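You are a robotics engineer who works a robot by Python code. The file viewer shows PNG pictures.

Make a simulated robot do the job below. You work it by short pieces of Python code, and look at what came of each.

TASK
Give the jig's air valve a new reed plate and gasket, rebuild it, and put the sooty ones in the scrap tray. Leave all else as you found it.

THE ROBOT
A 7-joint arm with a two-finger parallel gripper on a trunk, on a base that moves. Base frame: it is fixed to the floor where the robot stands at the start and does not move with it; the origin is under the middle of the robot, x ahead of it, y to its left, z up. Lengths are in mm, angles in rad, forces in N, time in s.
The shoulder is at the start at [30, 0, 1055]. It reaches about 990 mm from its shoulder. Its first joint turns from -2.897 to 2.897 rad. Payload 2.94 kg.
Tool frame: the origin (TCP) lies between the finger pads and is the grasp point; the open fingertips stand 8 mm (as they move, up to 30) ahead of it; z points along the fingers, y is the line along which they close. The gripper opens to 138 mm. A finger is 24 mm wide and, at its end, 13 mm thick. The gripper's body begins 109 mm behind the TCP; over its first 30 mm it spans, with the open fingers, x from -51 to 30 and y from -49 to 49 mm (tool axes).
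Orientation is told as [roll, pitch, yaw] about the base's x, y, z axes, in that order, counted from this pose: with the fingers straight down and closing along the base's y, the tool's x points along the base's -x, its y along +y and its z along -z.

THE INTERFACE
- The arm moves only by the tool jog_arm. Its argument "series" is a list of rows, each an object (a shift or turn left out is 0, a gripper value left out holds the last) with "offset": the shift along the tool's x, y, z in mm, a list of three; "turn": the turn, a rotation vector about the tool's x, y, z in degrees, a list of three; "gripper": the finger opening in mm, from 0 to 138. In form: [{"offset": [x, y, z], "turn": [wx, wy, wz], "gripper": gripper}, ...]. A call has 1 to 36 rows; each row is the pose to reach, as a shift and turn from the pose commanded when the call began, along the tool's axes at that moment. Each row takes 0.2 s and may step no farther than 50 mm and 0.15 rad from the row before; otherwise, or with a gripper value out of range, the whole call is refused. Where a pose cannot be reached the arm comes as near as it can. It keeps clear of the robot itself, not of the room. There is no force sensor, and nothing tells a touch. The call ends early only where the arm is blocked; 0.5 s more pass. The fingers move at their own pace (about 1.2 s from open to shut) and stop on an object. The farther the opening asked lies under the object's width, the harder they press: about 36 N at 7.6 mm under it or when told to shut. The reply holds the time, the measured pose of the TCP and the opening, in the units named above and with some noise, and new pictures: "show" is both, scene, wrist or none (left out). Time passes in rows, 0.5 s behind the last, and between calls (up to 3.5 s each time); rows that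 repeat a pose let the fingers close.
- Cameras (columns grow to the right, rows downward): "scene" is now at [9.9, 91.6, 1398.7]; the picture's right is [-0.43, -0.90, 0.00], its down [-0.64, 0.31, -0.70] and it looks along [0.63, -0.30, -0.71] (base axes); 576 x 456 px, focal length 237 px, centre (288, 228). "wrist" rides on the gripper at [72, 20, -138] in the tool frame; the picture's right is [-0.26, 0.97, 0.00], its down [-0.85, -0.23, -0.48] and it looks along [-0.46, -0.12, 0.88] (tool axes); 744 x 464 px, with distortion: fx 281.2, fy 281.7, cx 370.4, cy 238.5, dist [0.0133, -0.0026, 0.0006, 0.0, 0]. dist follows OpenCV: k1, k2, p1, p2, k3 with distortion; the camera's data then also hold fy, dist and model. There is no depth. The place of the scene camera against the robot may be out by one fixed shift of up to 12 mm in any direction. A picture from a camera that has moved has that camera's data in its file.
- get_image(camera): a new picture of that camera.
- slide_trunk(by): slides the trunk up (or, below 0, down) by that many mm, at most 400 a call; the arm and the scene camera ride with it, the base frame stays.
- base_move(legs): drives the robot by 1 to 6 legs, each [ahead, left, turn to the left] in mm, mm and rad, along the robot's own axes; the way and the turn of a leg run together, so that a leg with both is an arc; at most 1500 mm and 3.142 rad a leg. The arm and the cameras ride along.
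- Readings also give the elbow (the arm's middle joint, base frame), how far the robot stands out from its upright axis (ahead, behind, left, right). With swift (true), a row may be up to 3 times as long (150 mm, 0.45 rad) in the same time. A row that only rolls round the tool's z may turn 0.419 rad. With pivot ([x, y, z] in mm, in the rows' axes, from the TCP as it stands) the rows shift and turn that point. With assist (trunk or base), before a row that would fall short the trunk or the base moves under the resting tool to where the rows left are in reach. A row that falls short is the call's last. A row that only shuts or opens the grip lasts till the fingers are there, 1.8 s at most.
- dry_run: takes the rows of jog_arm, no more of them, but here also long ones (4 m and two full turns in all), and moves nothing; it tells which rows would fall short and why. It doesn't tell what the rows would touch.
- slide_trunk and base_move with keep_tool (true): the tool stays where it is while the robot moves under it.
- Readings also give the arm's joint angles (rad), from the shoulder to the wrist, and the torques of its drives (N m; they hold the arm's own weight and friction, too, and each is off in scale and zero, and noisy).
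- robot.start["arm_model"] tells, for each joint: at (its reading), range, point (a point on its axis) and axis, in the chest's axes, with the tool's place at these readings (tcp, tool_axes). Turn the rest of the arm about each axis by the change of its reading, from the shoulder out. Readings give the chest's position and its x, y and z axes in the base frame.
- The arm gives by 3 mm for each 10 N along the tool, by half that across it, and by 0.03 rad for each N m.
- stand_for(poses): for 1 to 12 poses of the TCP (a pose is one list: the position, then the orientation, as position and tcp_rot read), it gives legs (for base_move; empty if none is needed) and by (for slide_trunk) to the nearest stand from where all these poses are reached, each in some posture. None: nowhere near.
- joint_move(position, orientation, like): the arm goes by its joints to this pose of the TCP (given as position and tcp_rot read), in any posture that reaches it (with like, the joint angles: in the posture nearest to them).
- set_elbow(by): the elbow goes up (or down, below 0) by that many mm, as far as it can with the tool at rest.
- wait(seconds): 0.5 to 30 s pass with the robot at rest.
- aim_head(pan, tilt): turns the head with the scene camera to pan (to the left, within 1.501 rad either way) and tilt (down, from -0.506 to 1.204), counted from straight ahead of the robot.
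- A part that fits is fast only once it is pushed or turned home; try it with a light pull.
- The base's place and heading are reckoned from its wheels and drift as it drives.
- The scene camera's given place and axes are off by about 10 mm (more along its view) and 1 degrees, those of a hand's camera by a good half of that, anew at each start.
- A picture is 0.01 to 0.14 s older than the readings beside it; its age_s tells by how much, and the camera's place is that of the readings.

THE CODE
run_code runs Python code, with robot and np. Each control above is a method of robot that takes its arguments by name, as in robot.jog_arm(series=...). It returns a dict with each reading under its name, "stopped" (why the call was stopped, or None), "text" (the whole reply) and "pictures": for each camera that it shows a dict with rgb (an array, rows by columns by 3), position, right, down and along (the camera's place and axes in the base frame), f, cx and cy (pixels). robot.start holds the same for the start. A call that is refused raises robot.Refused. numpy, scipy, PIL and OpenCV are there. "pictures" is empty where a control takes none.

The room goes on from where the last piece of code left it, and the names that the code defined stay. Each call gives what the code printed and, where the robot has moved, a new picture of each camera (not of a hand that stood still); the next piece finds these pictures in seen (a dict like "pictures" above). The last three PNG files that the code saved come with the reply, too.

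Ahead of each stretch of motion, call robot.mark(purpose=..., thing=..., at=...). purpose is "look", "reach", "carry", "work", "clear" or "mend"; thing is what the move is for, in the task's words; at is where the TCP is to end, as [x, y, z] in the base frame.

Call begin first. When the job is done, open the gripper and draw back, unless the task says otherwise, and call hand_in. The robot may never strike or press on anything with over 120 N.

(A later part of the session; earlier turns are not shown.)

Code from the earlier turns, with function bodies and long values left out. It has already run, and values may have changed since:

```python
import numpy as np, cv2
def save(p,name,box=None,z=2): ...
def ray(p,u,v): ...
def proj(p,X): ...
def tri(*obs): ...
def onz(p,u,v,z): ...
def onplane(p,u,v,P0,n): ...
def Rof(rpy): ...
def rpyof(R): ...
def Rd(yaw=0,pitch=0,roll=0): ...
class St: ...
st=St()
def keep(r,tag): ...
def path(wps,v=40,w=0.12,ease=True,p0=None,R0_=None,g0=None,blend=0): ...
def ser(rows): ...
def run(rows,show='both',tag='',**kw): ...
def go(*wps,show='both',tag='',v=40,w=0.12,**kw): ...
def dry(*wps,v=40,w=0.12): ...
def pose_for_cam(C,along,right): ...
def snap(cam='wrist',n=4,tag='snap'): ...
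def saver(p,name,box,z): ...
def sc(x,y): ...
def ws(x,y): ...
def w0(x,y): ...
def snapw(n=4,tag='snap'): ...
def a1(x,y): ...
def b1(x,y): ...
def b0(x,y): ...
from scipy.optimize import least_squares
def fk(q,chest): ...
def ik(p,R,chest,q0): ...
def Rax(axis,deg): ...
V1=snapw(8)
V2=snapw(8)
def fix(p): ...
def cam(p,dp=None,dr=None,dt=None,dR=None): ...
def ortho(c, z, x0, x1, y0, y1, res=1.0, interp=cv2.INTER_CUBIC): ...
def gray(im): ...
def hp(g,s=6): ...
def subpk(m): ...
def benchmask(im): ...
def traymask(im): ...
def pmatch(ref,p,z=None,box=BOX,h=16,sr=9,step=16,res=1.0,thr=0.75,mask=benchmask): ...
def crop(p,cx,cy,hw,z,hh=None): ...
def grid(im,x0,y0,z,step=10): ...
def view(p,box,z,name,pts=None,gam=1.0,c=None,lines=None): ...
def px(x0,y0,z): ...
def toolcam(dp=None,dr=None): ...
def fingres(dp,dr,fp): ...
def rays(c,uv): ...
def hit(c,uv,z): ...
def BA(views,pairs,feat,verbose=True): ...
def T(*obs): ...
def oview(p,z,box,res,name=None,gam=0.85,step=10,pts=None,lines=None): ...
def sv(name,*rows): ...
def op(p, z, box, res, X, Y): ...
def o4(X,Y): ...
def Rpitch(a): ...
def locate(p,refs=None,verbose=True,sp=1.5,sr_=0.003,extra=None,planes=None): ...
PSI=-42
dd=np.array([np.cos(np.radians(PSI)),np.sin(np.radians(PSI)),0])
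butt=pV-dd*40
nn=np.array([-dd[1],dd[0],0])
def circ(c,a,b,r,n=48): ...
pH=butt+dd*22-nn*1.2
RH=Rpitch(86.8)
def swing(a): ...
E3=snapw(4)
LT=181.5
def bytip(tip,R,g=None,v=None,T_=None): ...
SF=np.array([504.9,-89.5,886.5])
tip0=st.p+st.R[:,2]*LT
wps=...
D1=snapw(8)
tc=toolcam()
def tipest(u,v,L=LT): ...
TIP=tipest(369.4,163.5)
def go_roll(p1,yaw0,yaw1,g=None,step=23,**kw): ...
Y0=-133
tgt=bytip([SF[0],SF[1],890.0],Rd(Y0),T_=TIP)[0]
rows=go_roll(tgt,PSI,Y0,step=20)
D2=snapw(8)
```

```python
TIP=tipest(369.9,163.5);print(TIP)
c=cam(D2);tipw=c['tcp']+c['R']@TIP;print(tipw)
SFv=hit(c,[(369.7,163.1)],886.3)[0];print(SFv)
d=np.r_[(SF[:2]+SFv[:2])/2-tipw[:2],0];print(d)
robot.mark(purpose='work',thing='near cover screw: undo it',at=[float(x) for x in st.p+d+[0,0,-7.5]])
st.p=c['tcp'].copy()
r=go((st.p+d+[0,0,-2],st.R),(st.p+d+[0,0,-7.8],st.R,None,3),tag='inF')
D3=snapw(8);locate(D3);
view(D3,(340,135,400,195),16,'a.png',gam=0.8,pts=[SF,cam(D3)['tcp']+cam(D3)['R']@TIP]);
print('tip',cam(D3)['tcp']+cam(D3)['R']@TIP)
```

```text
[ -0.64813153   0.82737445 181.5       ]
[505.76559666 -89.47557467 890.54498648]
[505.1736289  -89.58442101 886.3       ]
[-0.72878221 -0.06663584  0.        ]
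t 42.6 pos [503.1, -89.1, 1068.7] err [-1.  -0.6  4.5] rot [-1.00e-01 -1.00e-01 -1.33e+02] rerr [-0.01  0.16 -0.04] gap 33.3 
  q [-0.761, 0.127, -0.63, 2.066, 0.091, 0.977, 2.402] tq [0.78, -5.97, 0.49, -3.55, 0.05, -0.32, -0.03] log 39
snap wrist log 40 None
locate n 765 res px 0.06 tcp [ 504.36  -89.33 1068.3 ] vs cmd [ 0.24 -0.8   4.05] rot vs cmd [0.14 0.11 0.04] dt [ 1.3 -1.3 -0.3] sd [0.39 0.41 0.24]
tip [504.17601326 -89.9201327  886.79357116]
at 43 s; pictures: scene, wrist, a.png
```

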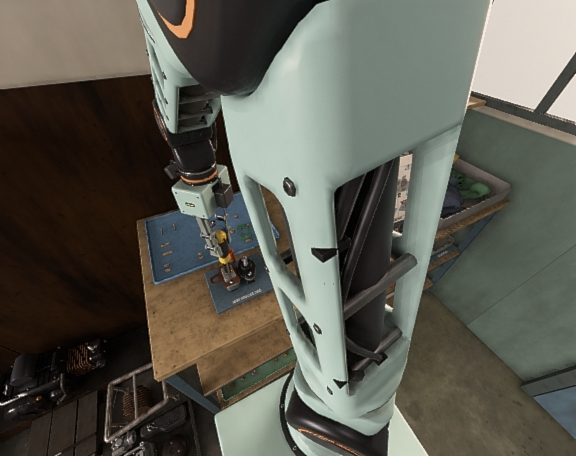

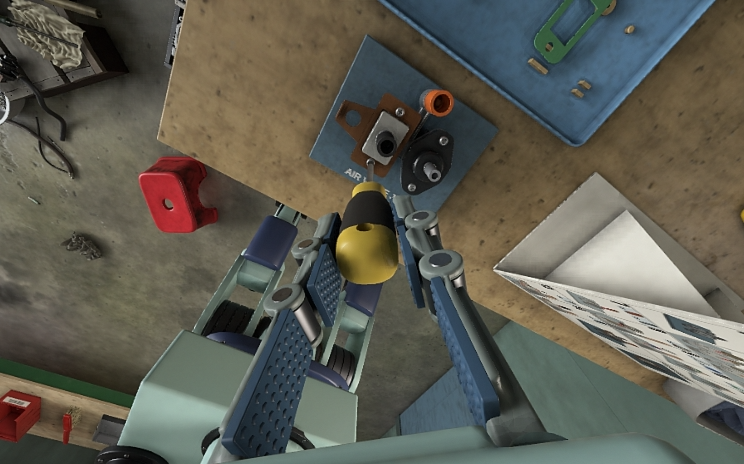

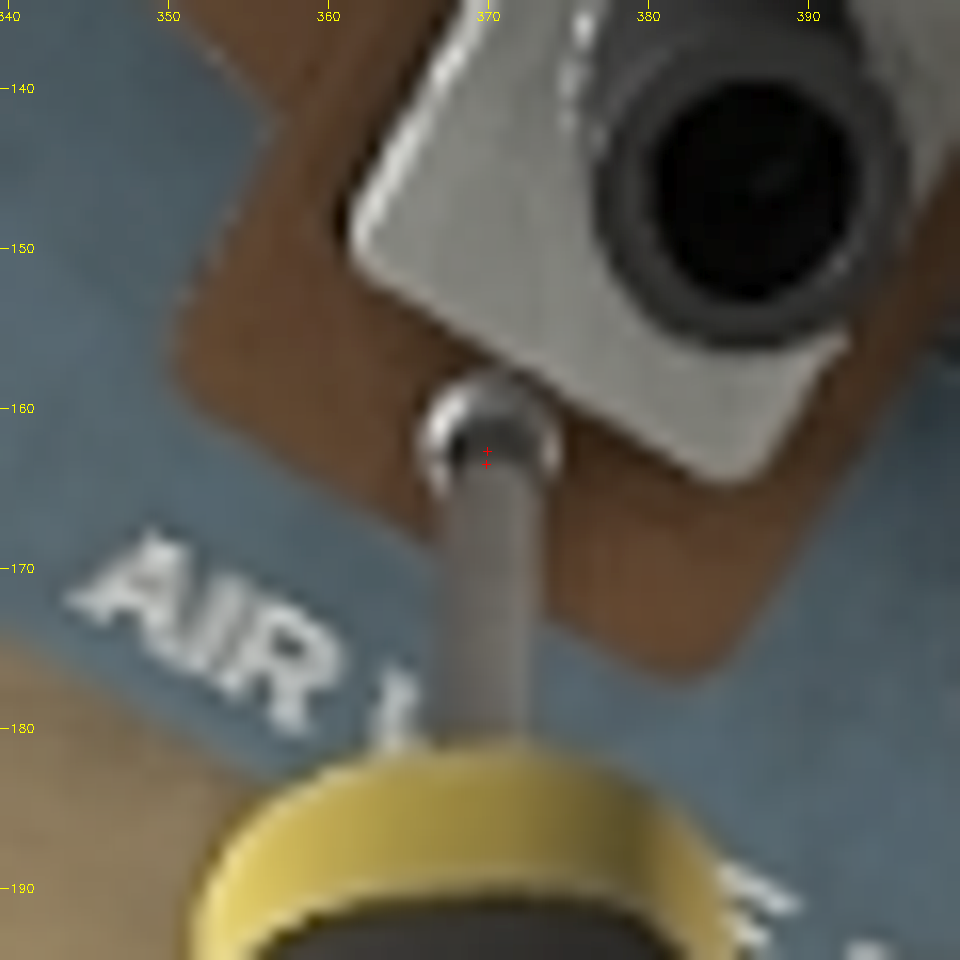

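```python
def roll(y0,y1,step=20,hold=0,**kw):
    n=int(np.ceil(abs(y1-y0)/step-1e-6))
    rows=[(st.p.copy(),Rd(y0+(y1-y0)*k/n),st.g) for k in range(1,n+1)]
    return run(rows+[rows[-1]]*hold,**kw)
def rep(p,name='a.png',S=None,n=6):
    c=locate(p);t=c['tcp']+c['R']@TIP;print('tip',t.round(2))
    return view(p,(345,140,395,185),14,name,gam=0.8,pts=[SF if S is None else S,t])
r=roll(-133,-43,step=15,tag='F1')
D4=snapw(8);rep(D4);
```

```text
t 44.3 pos [503.3, -90.3, 1066.6] err [-0.8 -1.8  2.4] rot [ -0.1  -0.3 -43. ] rerr [-0.28 -0.21 -0.03] gap 33.3 
  q [-0.607, 0.113, -0.461, 2.072, 0.052, 0.967, 0.867] tq [0.27, -7.46, 1.11, -3.75, 0.7, -0.63, -0.04] log 42
snap wrist log 43 None
locate n 1640 res px 0.06 tcp [ 503.78  -89.34 1067.27] vs cmd [-0.34 -0.81  3.03] rot vs cmd [-0.26 -0.07 -0.57] dt [ 1.  -0.2 -0.4] sd [0.32 0.29 0.3 ]
tip [505.03 -90.02 885.78]
at 44 s; pictures: scene, wrist, a.png
```

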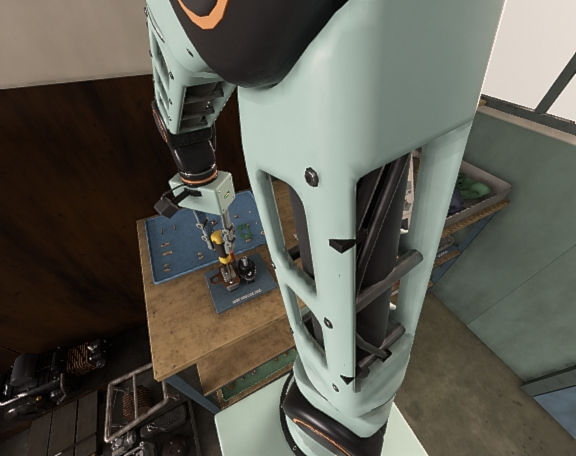

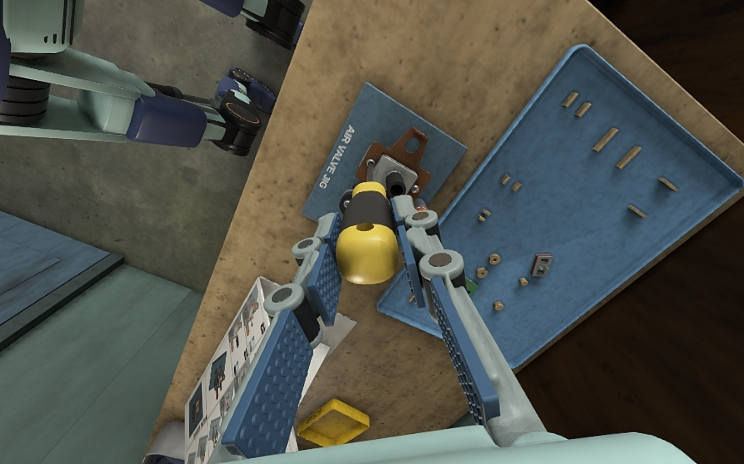

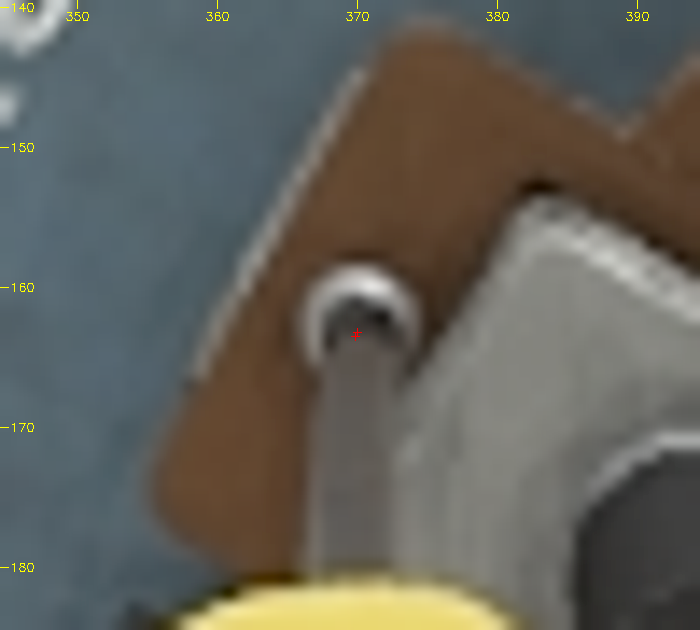

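```python
r=roll(-43,160,step=22.6,tag='F2')
D5=snapw(8);rep(D5);
```

```text
t 46.4 pos [503.9, -87.5, 1068.4] err [-0.2  1.   4.2] rot [-1.000e-01  1.000e-01  1.599e+02] rerr [ 0.03 -0.07 -0.14] gap 33.3 
  q [-0.374, 0.105, -0.213, 2.07, 0.026, 0.967, -2.644] tq [0.51, -7.28, 0.23, -3.58, -0.33, -0.09, -0.01] log 45
snap wrist log 46 None
locate n 553 res px 0.05 tcp [ 504.31  -88.77 1067.76] vs cmd [ 0.19 -0.24  3.51] rot vs cmd [ 0.04 -0.38 -0.16] dt [-0.8 -2.1  0. ] sd [0.55 0.49 0.17]
tip [504.62 -89.19 886.26]
at 47 s; pictures: scene, wrist, a.png
```

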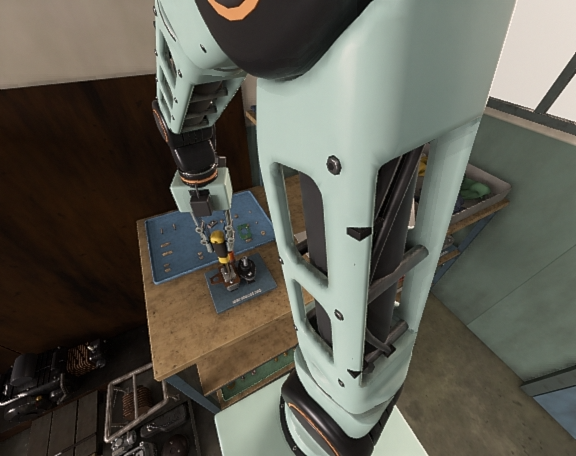

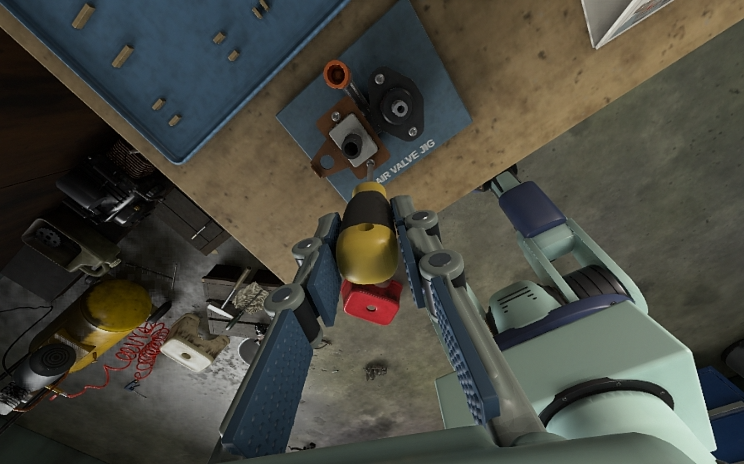

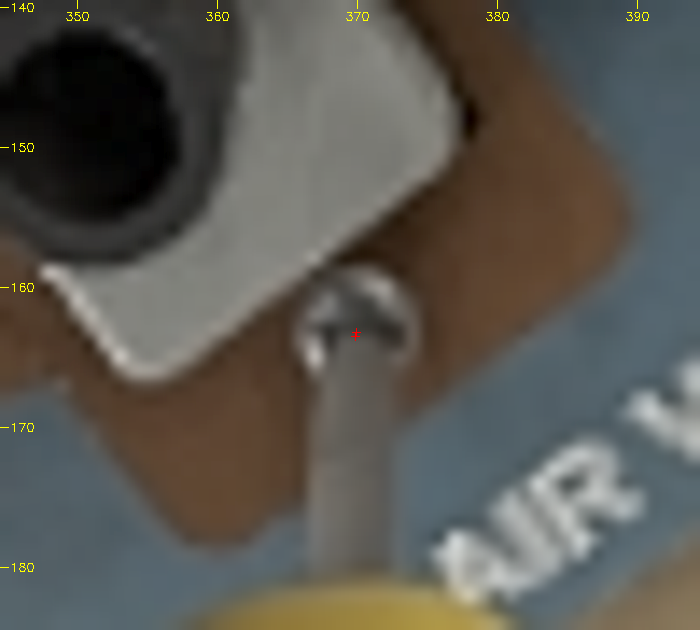

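```python
for a,b in [(-110,160),(-173,187),(-165,195),(-180,180)]:
    ys=list(np.linspace(160,a,17)[1:])+list(np.linspace(a,b,18)[1:])
    print(a,b,robot.dry_run(series=[dict(offset=[0,0,-6],turn=[0,0,float(-(y-160))]) for y in ys[:16]])['text'])
print(robot.dry_run(series=[dict(turn=[0,0,-float(t)]) for t in (10,20,27,35,45)])['text'])
print(ser([(st.p,Rd(170),15)]))
```

```text
-110 160 every row is in reach
-173 187 every row is in reach
-165 195 every row is in reach
-180 180 every row is in reach
every row is in reach
[{'offset': [0.0, 0.0, 0.0], 'turn': [0.0, 0.0, -10.00000000000001], 'gripper': 15.0}]
at 47 s; pictures: scene, wrist
```

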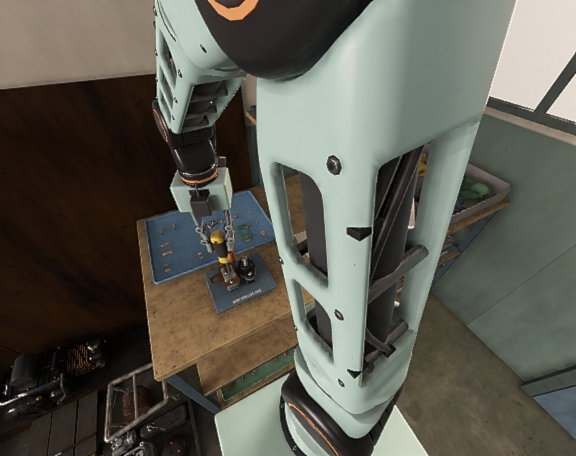

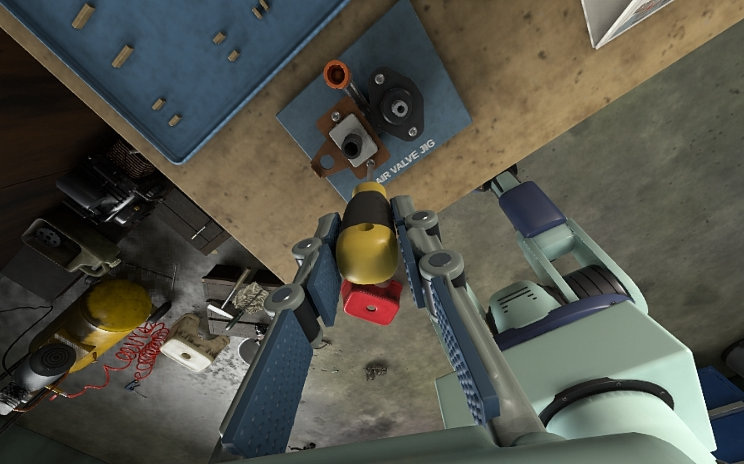

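```python
def stroke(ya,yb,dz=0.6,lift=8.0,dxy=(0,0),tag='',step=22.6,show='wrist'):
    # now engaged at yaw yb; lift, wind back to ya, lower, turn to yb
    p0=st.p.copy();g=st.g;up=p0+[0,0,lift];dn=p0+[dxy[0],dxy[1],dz];n=int(np.ceil(abs(yb-ya)/step-1e-6))
    rows=[(up,Rd(yb),g)]*2+[(up,Rd(y),g) for y in np.linspace(yb,ya,n+1)[1:]]
    rows+=[(np.r_[dn[:2],up[2]-1.5],Rd(ya),g),(dn,Rd(ya),g),(dn,Rd(ya),g)]+[(dn,Rd(y),g) for y in np.linspace(ya,yb,n+1)[1:]]
    return run(rows,tag=tag,show=show)
ims=[rep(D5,None)]
HF=[D5]
for k in range(2):
    r=stroke(-110,160,dz=0.7,tag='Fs');p=snapw(6);HF.append(p);ims.append(rep(p,None))
sv('a.png',ims)
```

```text
locate n 553 res px 0.05 tcp [ 504.31  -88.77 1067.76] vs cmd [ 0.19 -0.24  3.51] rot vs cmd [ 0.04 -0.38 -0.16] dt [-0.8 -2.1  0. ] sd [0.55 0.49 0.17]
tip [504.62 -89.19 886.26]
t 52.9 pos [504.9, -88.7, 1068.8] err [ 0.8 -0.2  3.9] rot [-2.000e-01 -1.000e-01  1.598e+02] rerr [ 0.23 -0.02 -0.2 ] gap 33.3 
  q [-0.279, 0.105, -0.117, 2.066, 0.019, 0.97, -2.641] tq [0.58, -7.7, 0.61, -3.56, 0.1, -0.56, 0.02] log 47
snap wrist log 48 None
locate n 553 res px 0.05 tcp [ 504.6   -88.89 1068.36] vs cmd [ 0.48 -0.36  3.42] rot vs cmd [ 0.08 -0.28 -0.26] dt [ 1.3 -1.3 -0.1] sd [0.73 0.52 0.18]
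tip [504.6  -89.17 886.86]
t 59.1 pos [505.6, -87.9, 1069.8] err [1.5 0.6 4.2] rot [-2.000e-01 -1.000e-01  1.598e+02] rerr [ 0.18 -0.01 -0.2 ] gap 33.3 
  q [-0.323, 0.106, -0.161, 2.063, 0.023, 0.974, -2.642] tq [0.19, -7.15, 0.88, -3.71, -0.07, -0.33, -0.02] log 49
snap wrist log 50 None
locate n 556 res px 0.06 tcp [ 504.74  -88.8  1068.92] vs cmd [ 0.62 -0.27  3.28] rot vs cmd [ 0.11 -0.22 -0.08] dt [-1.5 -2.8  0. ] sd [0.57 0.46 0.17]
tip [504.54 -89.01 887.42]
at 59 s; pictures: scene, wrist
```

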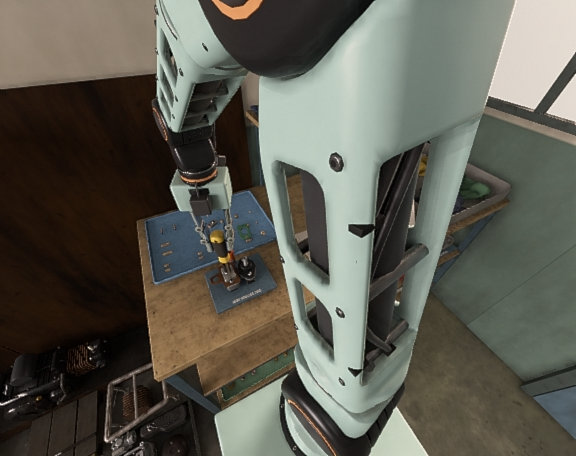

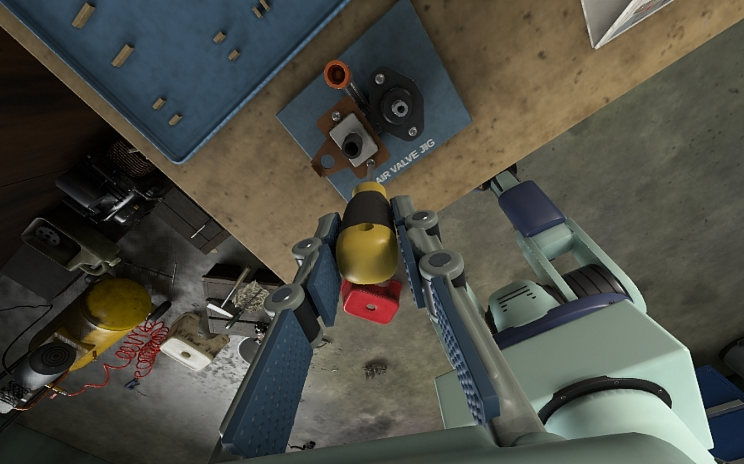

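```python
def tipz(p,quiet=True):
    c=locate(p,verbose=not quiet);return c['tcp']+c['R']@TIP
def undo(H,nmax,ya=-110,yb=160):
    z0=tipz(H[-1])[2]
    for k in range(nmax):
        r=stroke(ya,yb,dz=0.65,tag='s');p=snapw(4);H.append(p);t=tipz(p);print('   tip',t.round(2),'rise',round(t[2]-z0,2),'give',round(cam(p)['tcp'][2]-st.p[2],1))
        if r['stopped'] or abs(t[2]-z0-0.6)>0.3: print('change');break
        z0=t[2]
undo(HF,5)
sv('a.png',[view(p,(345,140,395,185),9,None,gam=0.8) for p in (HF[0],HF[-2],HF[-1])])
```

```text
t 65.6 pos [504.7, -87.5, 1069.7] err [0.6 1.  3.4] rot [ -0.2  -0.2 160.1] rerr [0.27 0.08 0.14] gap 33.3 
  q [-0.239, 0.101, -0.073, 2.066, 0.014, 0.974, -2.637] tq [0.34, -7.03, 0.89, -3.49, -0.22, -0.19, -0.02] log 51
snap wrist log 52 None
   tip [503.77 -88.73 887.81] rise 0.4 give 3.0
t 71.8 pos [503.0, -87.2, 1069.7] err [-1.1  1.3  2.8] rot [-2.000e-01 -1.000e-01  1.601e+02] rerr [ 0.23 -0.02  0.08] gap 33.3 
  q [-0.194, 0.101, -0.024, 2.065, 0.007, 0.974, -2.628] tq [0.31, -7.95, 0.7, -3.82, -0.36, -0.62, -0.05] log 53
snap wrist log 54 None
   tip [504.4  -88.89 888.44] rise 0.62 give 3.0
t 78.0 pos [503.1, -87.2, 1070.2] err [-1.   1.3  2.6] rot [-2.000e-01  1.000e-01  1.599e+02] rerr [ 0.18 -0.19 -0.09] gap 33.3 
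  q [-0.175, 0.098, -0.002, 2.065, 0.002, 0.976, -2.62] tq [1.12, -7.93, 0.39, -4.12, -0.13, 0.0, 0.01] log 55
snap wrist log 56 None
   tip [505.04 -89.07 888.93] rise 0.49 give 2.8
t 84.2 pos [504.4, -87.9, 1068.1] err [ 0.3  0.6 -0.1] rot [  0.3  -0.3 158.5] rerr [-0.2   0.44 -1.52] gap 33.3 
  q [-0.154, 0.105, 0.017, 2.063, -0.002, 0.979, -2.595] tq [-0.88, -10.0, 1.83, -5.61, -0.53, -0.23, -0.86] log 57
snap wrist log 58 None
   tip [502.86 -90.53 886.81] rise -2.12 give 0.1
change
at 84 s; pictures: scene, wrist, a.png
```

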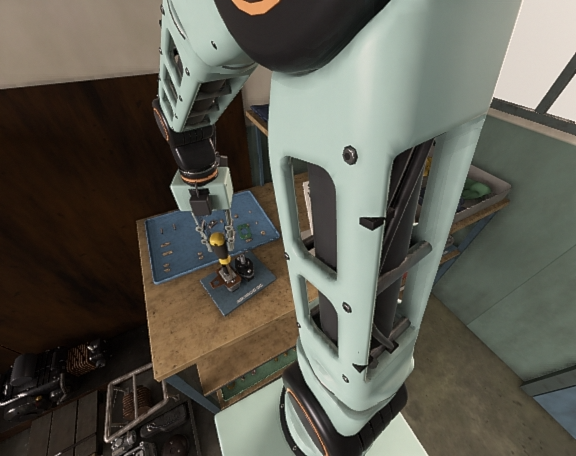

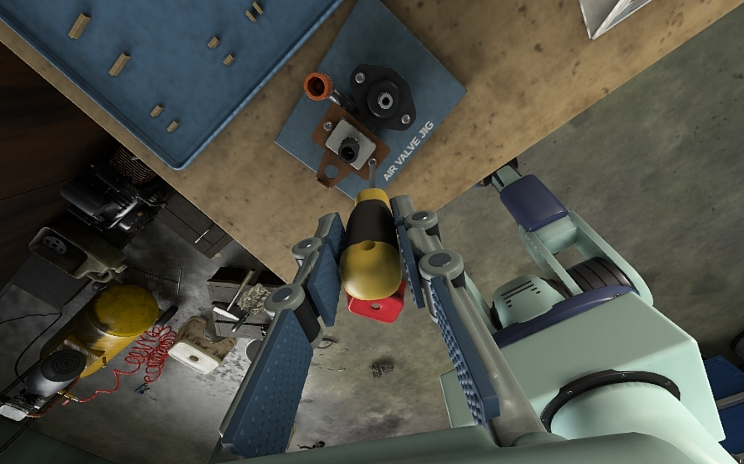

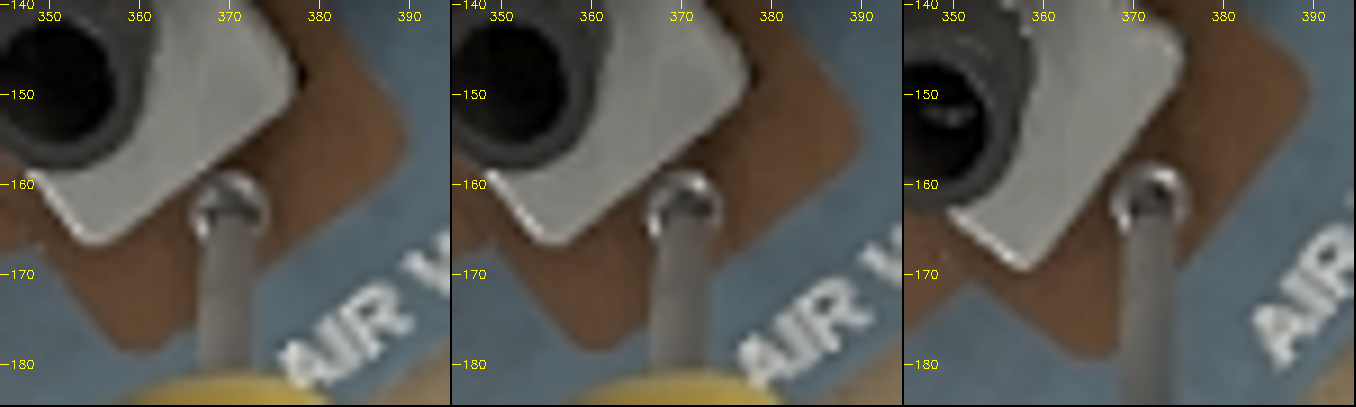

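```python
J=snapw(10);locate(J)
sv('a.png',[view(p,(320,130,420,300),6,None,gam=0.8) for p in (HF[-2],J)])
sv('b.png',[oview(p,831,(440,640,-240,20),2.6) for p in (HF[-2],J)])
sv('c.png',[oview(p,883,(485,585,-125,-30),7) for p in (HF[-2],J)])
print(st.last['text'])
```

```text
snap wrist log 59 None
locate n 534 res px 0.05 tcp [ 504.16  -90.06 1068.29] vs cmd [ 0.04 -1.53  0.05] rot vs cmd [ 0.02  0.12 -1.95] dt [-0.  -1.6 -0.2] sd [0.58 0.46 0.17]
t: 84.2
position: [504.4, -87.9, 1068.1]
tcp_rot: [0.006, -0.006, 2.766]
finger_gap: 33.3
joint angles: [-0.154, 0.105, 0.017, 2.063, -0.002, 0.979, -2.595]
joint torques: [-0.88, -10.0, 1.83, -5.61, -0.53, -0.23, -0.86]
elbow: [202.6, -140.3, 1509.0]
joints allow a turn about the tool's z of: [5.76, -0.349]
trunk travel left (down, up): [-375.0, 79.0]
robot x, y, heading: [101.8, -150.9, -0.005]
stands out: [488.0, 283.0, 283.0, 283.0]
chest position: [100.2, -152.2, 1155.0]
chest axes: [[1.0, -0.0018, 0.0002], [0.0018, 1.0, 0.0], [-0.0002, 0.0, 1.0]]
head pan, tilt: [-0.45, 0.796]
at 84 s; pictures: a.png, b.png, c.png
```

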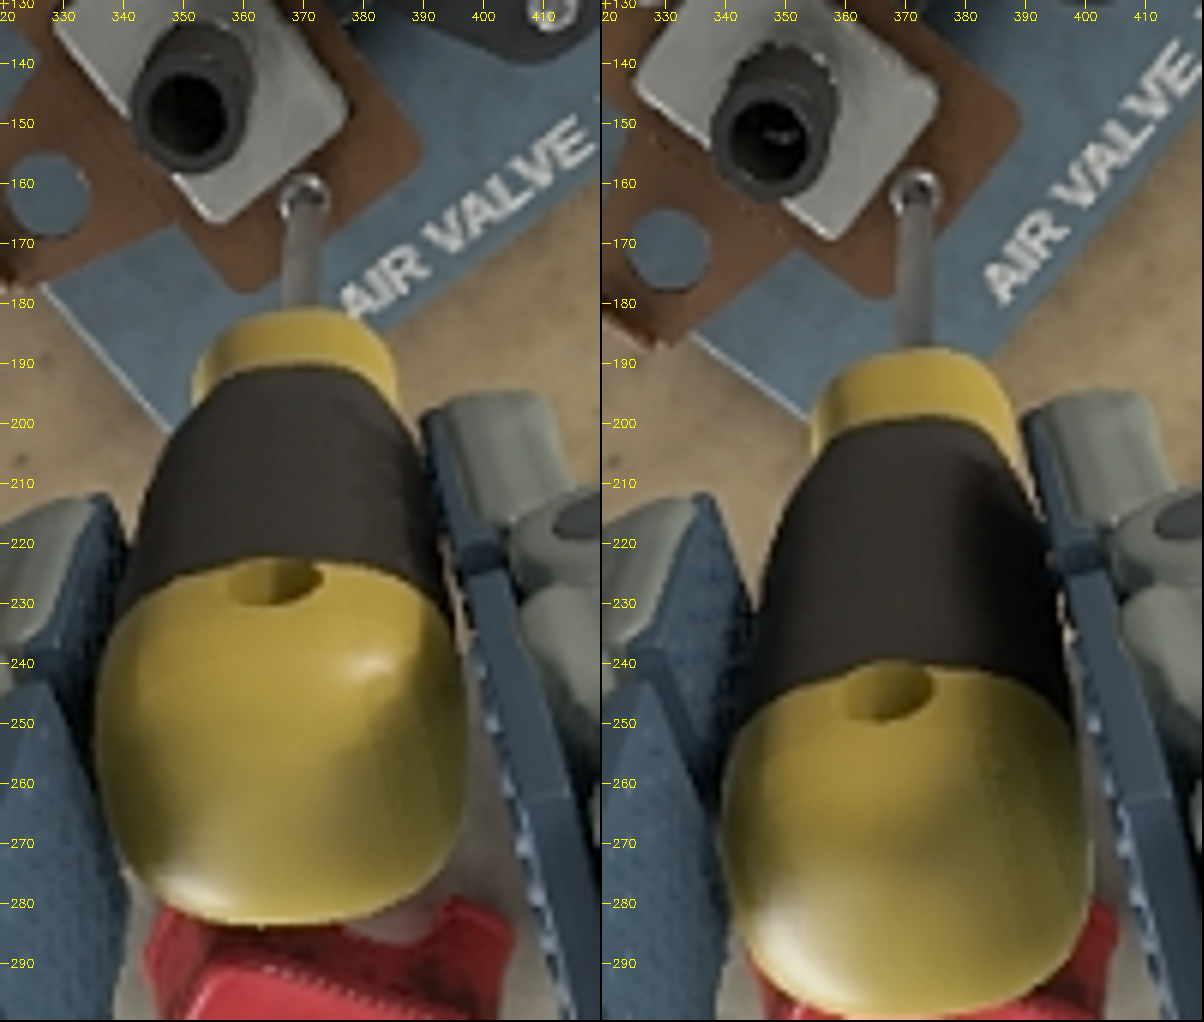

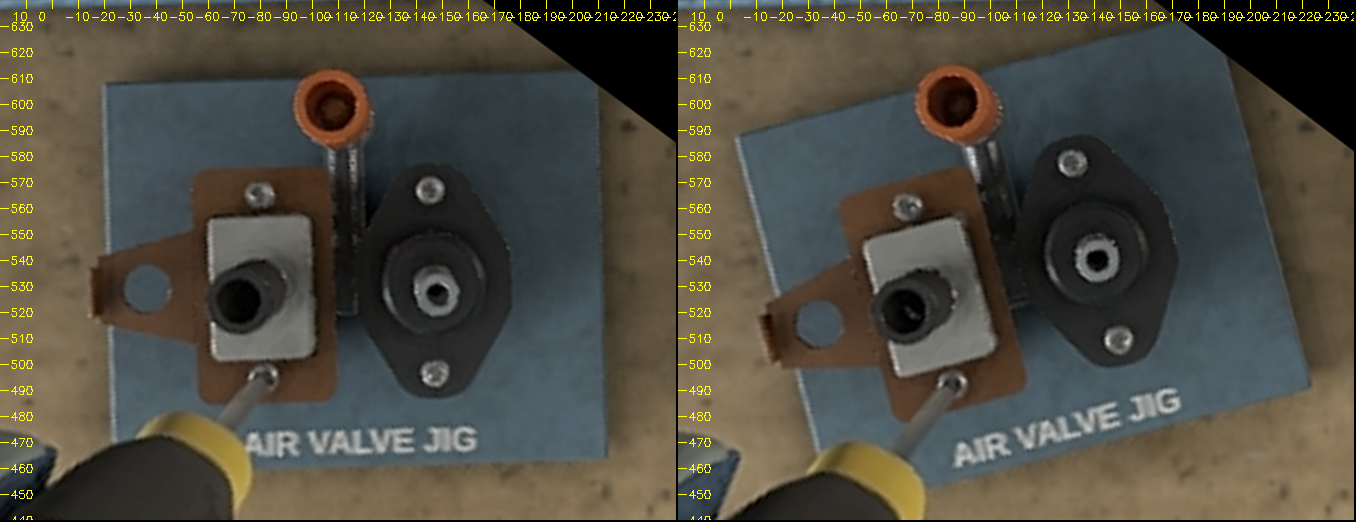

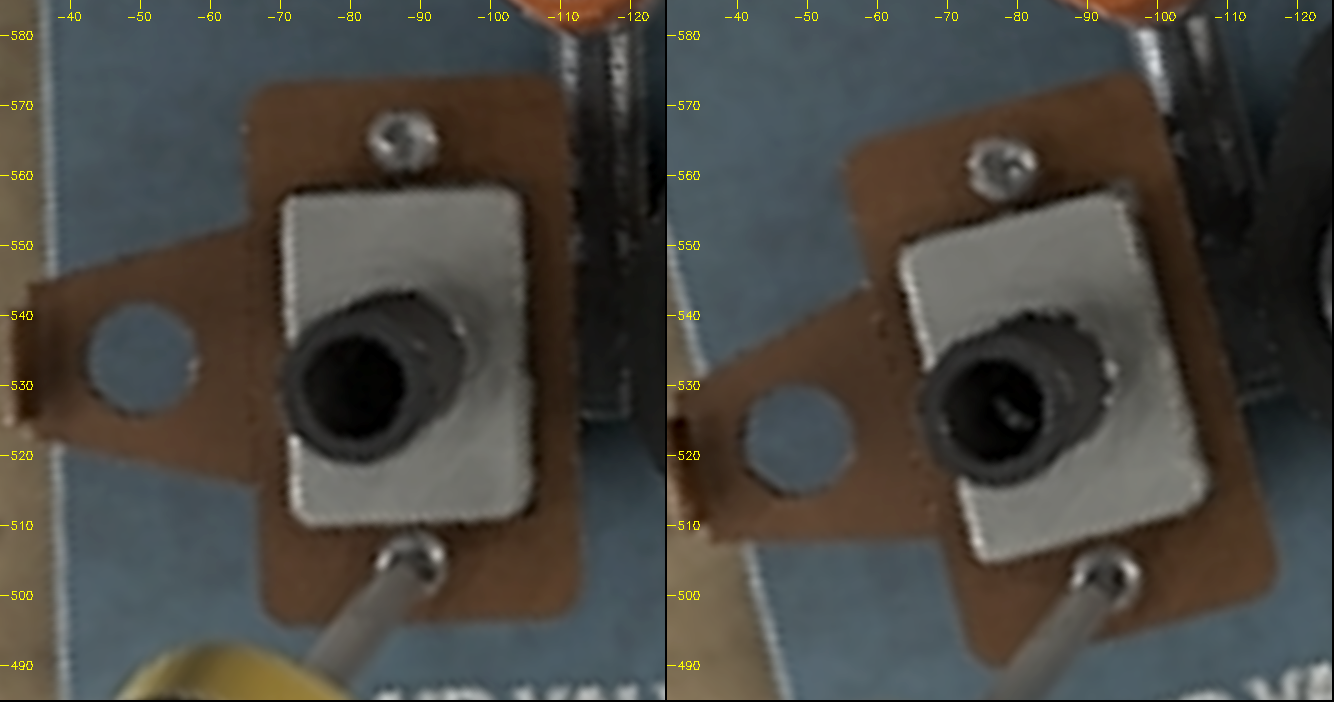

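```python
robot.mark(purpose='mend',thing='near cover screw: ease the twist and lift the bit',at=[float(x) for x in st.p+[0,0,22]])
r=go((st.p,Rd(157.5)),(st.p+[0,0,4],Rd(157.5),None,2),(st.p+[0,0,22],Rd(157.5),None,9),tag='liftF')
K1=snapw(10);locate(K1)
sv('a.png',[view(K1,(330,125,410,205),12,None,gam=0.8)])
```

```text
t 85.6 pos [504.3, -88.6, 1089.1] err [ 0.2 -0.1 -1.1] rot [0.000e+00 1.000e-01 1.576e+02] rerr [-0.04 -0.11  0.06] gap 33.3 
  q [-0.154, 0.073, 0.017, 2.035, -0.002, 1.031, -2.58] tq [0.11, -10.44, 0.81, -6.04, -0.07, -0.11, 0.06] log 61
snap wrist log 62 None
locate n 565 res px 0.05 tcp [ 504.71  -89.7  1088.9 ] vs cmd [ 0.6  -1.17 -1.34] rot vs cmd [ 0.   -0.34  0.11] dt [-0.2 -1.7 -0.4] sd [0.69 0.56 0.19]
at 86 s; pictures: scene, wrist, a.png
```

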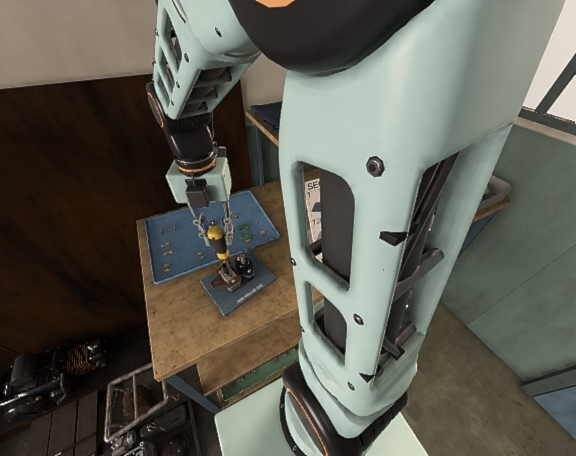

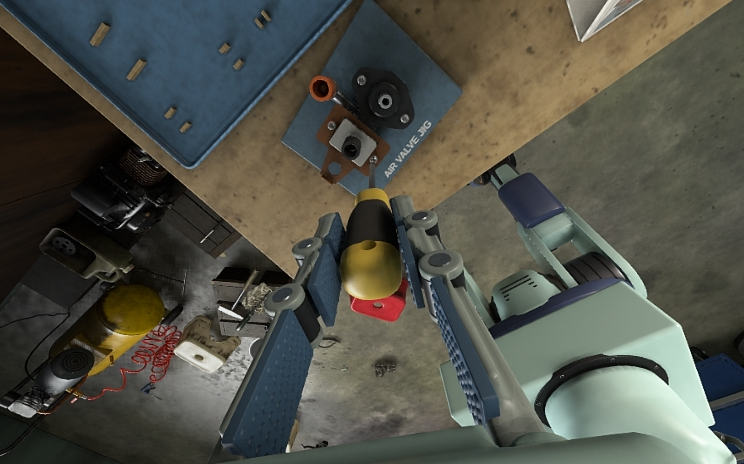

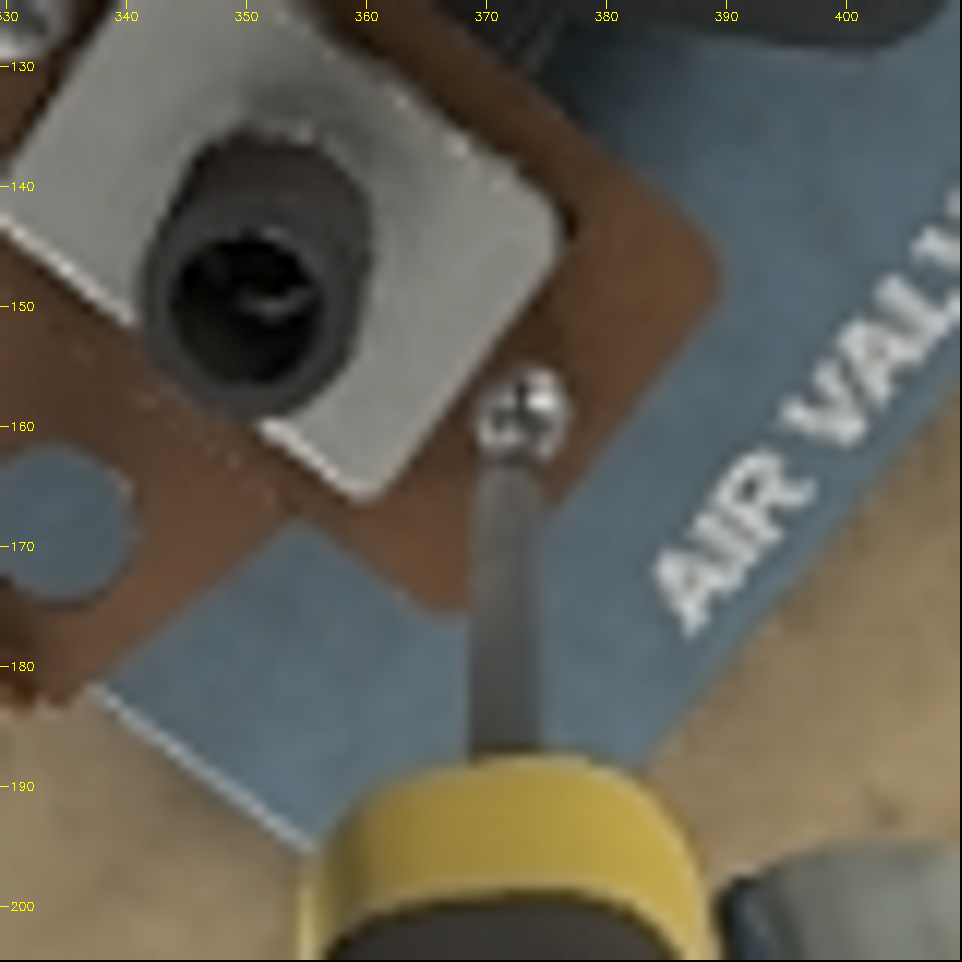

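```python
def sq(c,ax,r,ang=0,n=60,e=3.0):
    ax=ax/np.linalg.norm(ax);a=np.cross([0,1,0],ax);a/=np.linalg.norm(a);b=np.cross(ax,a);t=np.linspace(0,2*np.pi,n)
    rr=r/(np.abs(np.cos(t))**e+np.abs(np.sin(t))**e)**(1/e);t=t+np.radians(ang)
    return c+rr[:,None]*(np.cos(t)[:,None]*a+np.sin(t)[:,None]*b)
def sdlines(tip,h0,ang=0):
    ax=(tip-h0)/np.linalg.norm(tip-h0)
    return [sq(tip-ax*(203.5-s_),ax,r_,ang) for s_,r_ in ((20.5,16.5),(83,12.7),(99,12.6))]+[sq(tip-ax*6,ax,3,e=2),np.array([tip,tip-ax*203.5])]
tc=toolcam()
a=view(D2,(320,150,420,305),6,None,gam=0.7,c=tc,lines=sdlines(TIP,np.array([0,0,0.])))
T2=tipest(372,163.8,179);print(T2)
b=view(K1,(320,150,420,305),6,None,gam=0.7,c=tc,lines=sdlines(T2,np.array([-8,0,0.])))
sv('a.png',[a,b])
```

```text
[ -0.99171419   3.15287623 179.        ]
at 86 s; pictures: a.png
```

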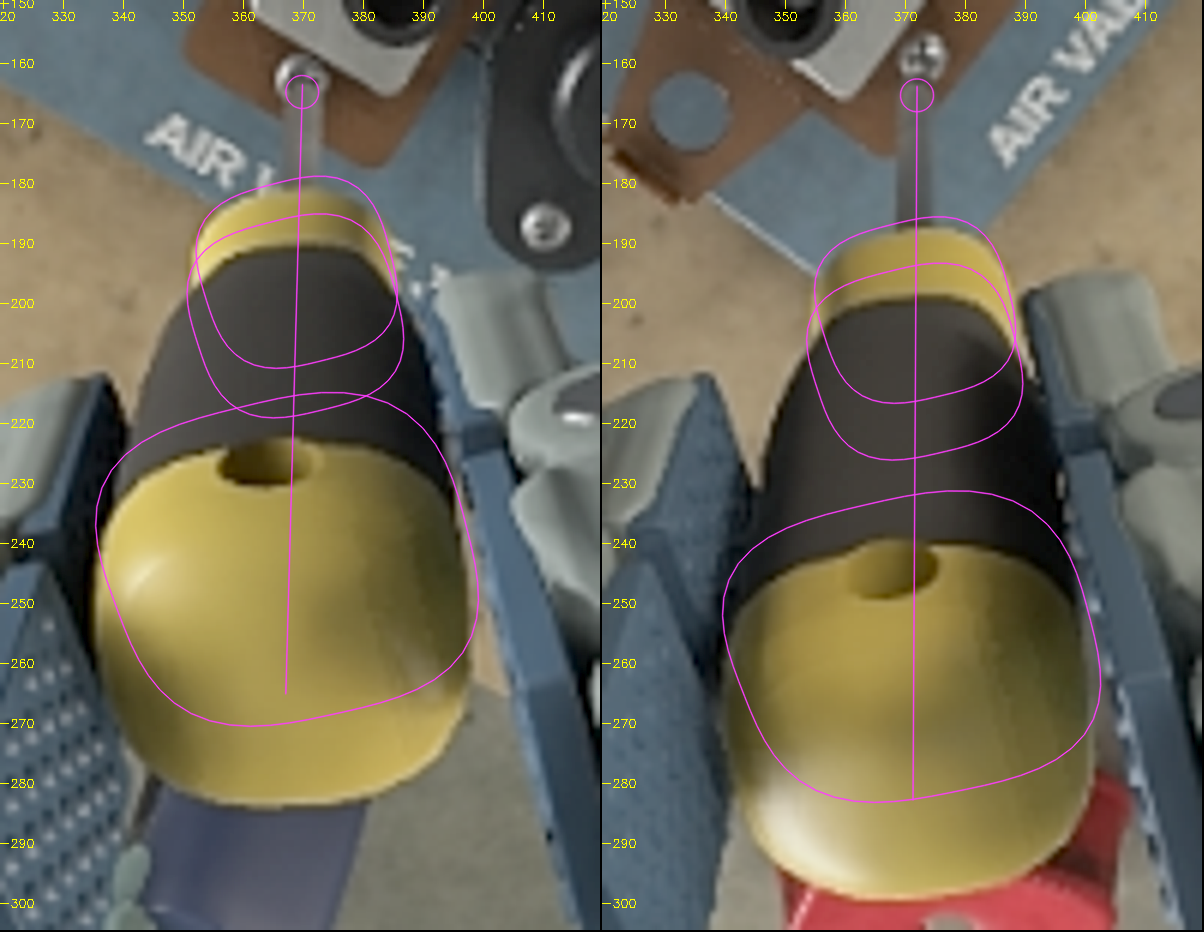

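```python
# valve frame: origin midway between the screws, a along F->B
def vf(o,th):
    c,s_=np.cos(np.radians(th)),np.sin(np.radians(th))
    return lambda a,b,z: np.array([o[0]+c*a-s_*b,o[1]+s_*a+c*b,z])
def vortho(p,VF,z,box,res,gam=0.85):
    c=cam(p);a=box[1]-(np.arange(int((box[1]-box[0])*res))+.5)/res;b=box[3]-(np.arange(int((box[3]-box[2])*res))+.5)/res
    A,B=np.meshgrid(a,b,indexing='ij');P=VF(A.ravel(),B.ravel(),np.full(A.size,z)).T
    uv=proj(c,P).astype(np.float32);im=cv2.remap(np.ascontiguousarray(c['rgb']),uv[:,0].reshape(A.shape),uv[:,1].reshape(A.shape),cv2.INTER_CUBIC)
    return (255*(im/255.)**gam).astype(np.uint8)
def vview(p,VF,z,box,res,gam=0.85,step=10,lines=None,pts=None):
    im=np.ascontiguousarray(vortho(p,VF,z,box,res,gam))
    for y in range(int(np.ceil(box[2]/step))*step,int(box[3]),step):
        X=int((box[3]-y)*res);cv2.line(im,(X,0),(X,8),(255,255,0),1);cv2.putText(im,str(y),(X-10,20),0,0.38,(255,255,0),1)
    for x in range(int(np.ceil(box[0]/step))*step,int(box[1]),step):
        Y=int((box[1]-x)*res);cv2.line(im,(0,Y),(8,Y),(255,255,0),1);cv2.putText(im,str(x),(10,Y+4),0,0.38,(255,255,0),1)
    c=cam(p);O=VF(0,0,z);ea=VF(1,0,z)-O;eb=VF(0,1,z)-O
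    def o2(P):
        P=np.atleast_2d(np.array(P,float));P=c['position']+(P-c['position'])*((z-c['position'][2])/(P[:,2]-c['position'][2]))[:,None]-O
        return np.stack([(box[3]-P@eb)*res-.5,(box[1]-P@ea)*res-.5],1)
    if pts is not None:
        for u,v in o2(pts): cv2.drawMarker(im,(int(round(u)),int(round(v))),(255,0,0),cv2.MARKER_CROSS,9,1)
    for L in (lines or []): cv2.polylines(im,[np.round(o2(L)*16).astype(np.int32)],False,(255,60,255),1,cv2.LINE_AA,4)
    return im
VF0=vf((535.0,-88.8),1.4)
# jig pose from the jig plate's top (plane z=831)
def jigpose(p,guess,refs=None,z=831.0):
    o,th=np.array(guess[:2],float),guess[2]
    box=(-75,75,-125,70);res=1.5;h=18;sr=8
    for it in range(3):
        A_=[];B_=[]
        for ref,rv in (refs or [(V1,VF0),(V2,VF0),(HF[-2],VF0),(D4,VF0)]):
            a=vortho(ref,rv,z,box,res,1);b=vortho(p,vf(o,th),z,box,res,1)
            def ok(im):
                f=im.astype(float)+1;r,g,bb=f[...,0],f[...,1],f[...,2]
                return (((bb/r>1.12)&(g>45))|((g>120)&(np.abs(r/bb-1)<.2))).astype(np.float32)
            ma=cv2.blur(ok(a),(2*h+3,2*h+3));mb=cv2.blur(ok(b),(2*h+3,2*h+3));ga,gb=hp(gray(a)),hp(gray(b))
            for i in range(h+sr,a.shape[0]-h-sr,12):
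                for j in range(h+sr,a.shape[1]-h-sr,12):
                    if ma[i,j]<.96 or mb[i,j]<.96: continue
                    pk=subpk(cv2.matchTemplate(gb[i-h-sr:i+h+sr+1,j-h-sr:j+h+sr+1],ga[i-h:i+h+1,j-h:j+h+1],cv2.TM_CCOEFF_NORMED))
                    if pk is None or pk[2]<.7: continue
                    A_.append([box[1]-(i+.5)/res,box[3]-(j+.5)/res]);B_.append(vf(o,th)(A_[-1][0]-(pk[0]-sr)/res,A_[-1][1]-(pk[1]-sr)/res,0)[:2])
        A_=np.array(A_);B_=np.array(B_)
        sol=least_squares(lambda x:(vf(x[:2],x[2])(A_[:,0],A_[:,1],A_[:,0])[:2].T-B_).ravel()/0.3,[*o,th],loss='cauchy');o,th=sol.x[:2],sol.x[2]
    print('jig',sol.x.round(2),len(A_),np.median(np.abs(sol.fun)*.3).round(2));return sol.x
JP=jigpose(K1,(531.7,-85,14.3));VF=vf(JP[:2],JP[2])
ex,ey=np.eye(3)[:2]
def scr(VF,zF,zB): return [circ(VF(-30,0,zF),ex,ey,4.75),circ(VF(30,0,zB),ex,ey,4.75)]
sv('a.png',[vview(p,v,883,(-45,45,-30,30),8,lines=scr(v,885,885)) for p,v in ((V2,VF0),(D1,VF0),(K1,VF))])
print(cam(K1)['position'])
```

```text
jig [532.14 -85.77  14.45] 38 0.26
[ 563.33420878 -137.01057779 1224.32280561]
at 86 s; pictures: a.png
```

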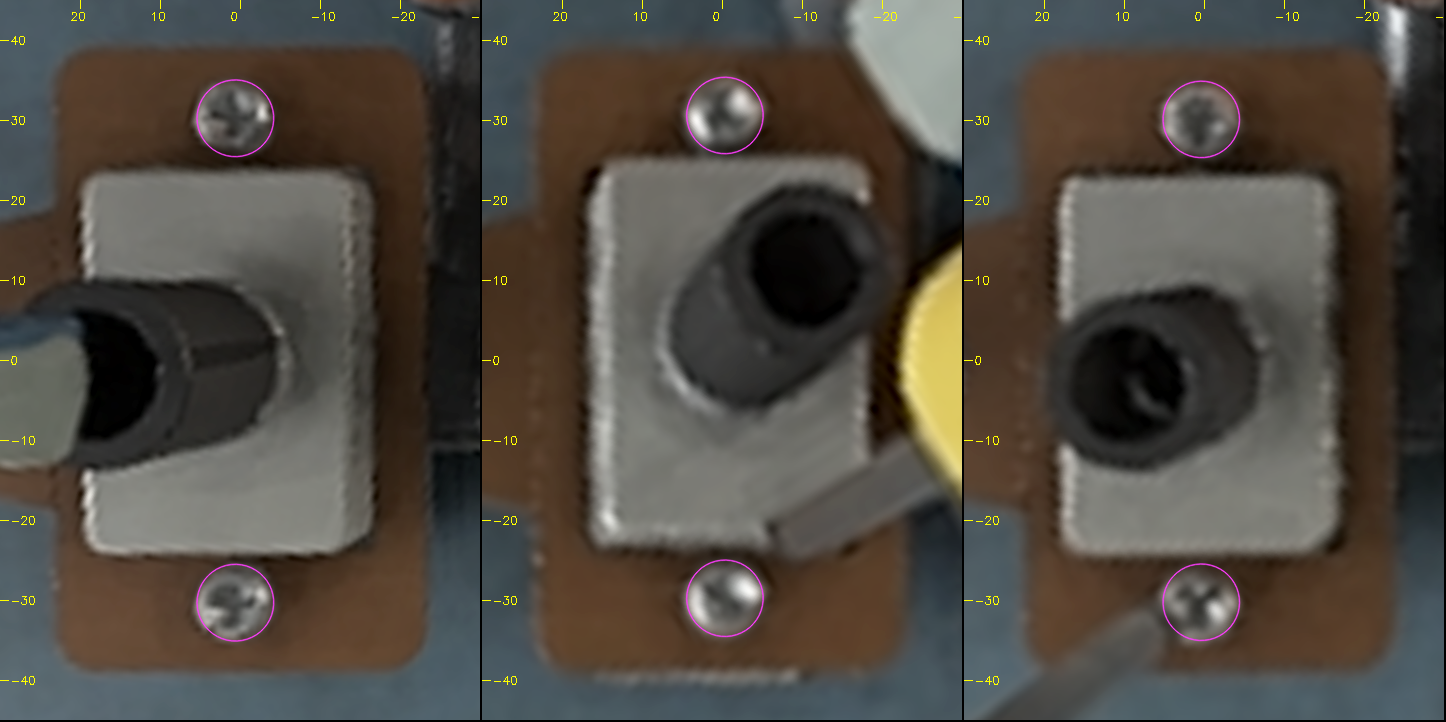

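```python
st.p=cam(K1)['tcp'].copy()
def RU(a): return Rpitch(a)@Rax([0,0,1],180)
T2=np.array([-1,3,179.]);H2=np.array([-9.5,0.3,0])
# handle point (24.5 mm from the butt) goes where it lay before
hp0=butt+dd*24.5;hp0[2]=836.4
Rl=RU(84.1);pl=hp0-Rl@H2
print(pl,pl+Rl@T2)
tipl=pl+Rl@T2
wps=[bytip([502,-88,945],Rd(152),15,T_=T2),bytip([505,-60,958],RU(15),15,T_=T2),bytip([518,-15,945],RU(42),15,T_=T2),bytip([530,0,910],RU(65),15,T_=T2),bytip(tipl+[0,0,40],RU(80),15,T_=T2),(pl+[0,0,12],Rl,15,25)]
dry(*wps,w=0.13)
robot.mark(purpose='mend',thing='screwdriver: lay it at the bench edge for a fresh grip',at=[float(x) for x in pl])
r=go(*wps,w=0.13,tag='layU')
L1=snapw(4);locate(L1);
view(L1,(280,100,460,320),5,'a.png',gam=0.8);
```

```text
[407.90769693 113.94104234 845.84967676] [538.14219238  -7.35952226 826.45510986]
every row is in reach
t 89.4 pos [408.1, 114.8, 858.3] err [0.2 0.9 0.5] rot [ -0.9  83.8 137.2] rerr [0.29 0.19 0.08] gap 33.3 
  q [-1.239, 1.297, 0.197, 1.672, -1.136, 1.709, -0.079] tq [0.42, -19.7, 0.85, -0.19, -0.24, 2.17, 0.05] log 64
snap wrist log 65 None
locate n 381 res px 0.06 tcp [406.69 114.98 857.84] vs cmd [-1.22  1.04 -0.01] rot vs cmd [ 0.11 -0.14  0.08] dt [ 0.1 -0.8 -1.6] sd [0.53 0.23 0.38]
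at 89 s; pictures: scene, wrist, a.png
```

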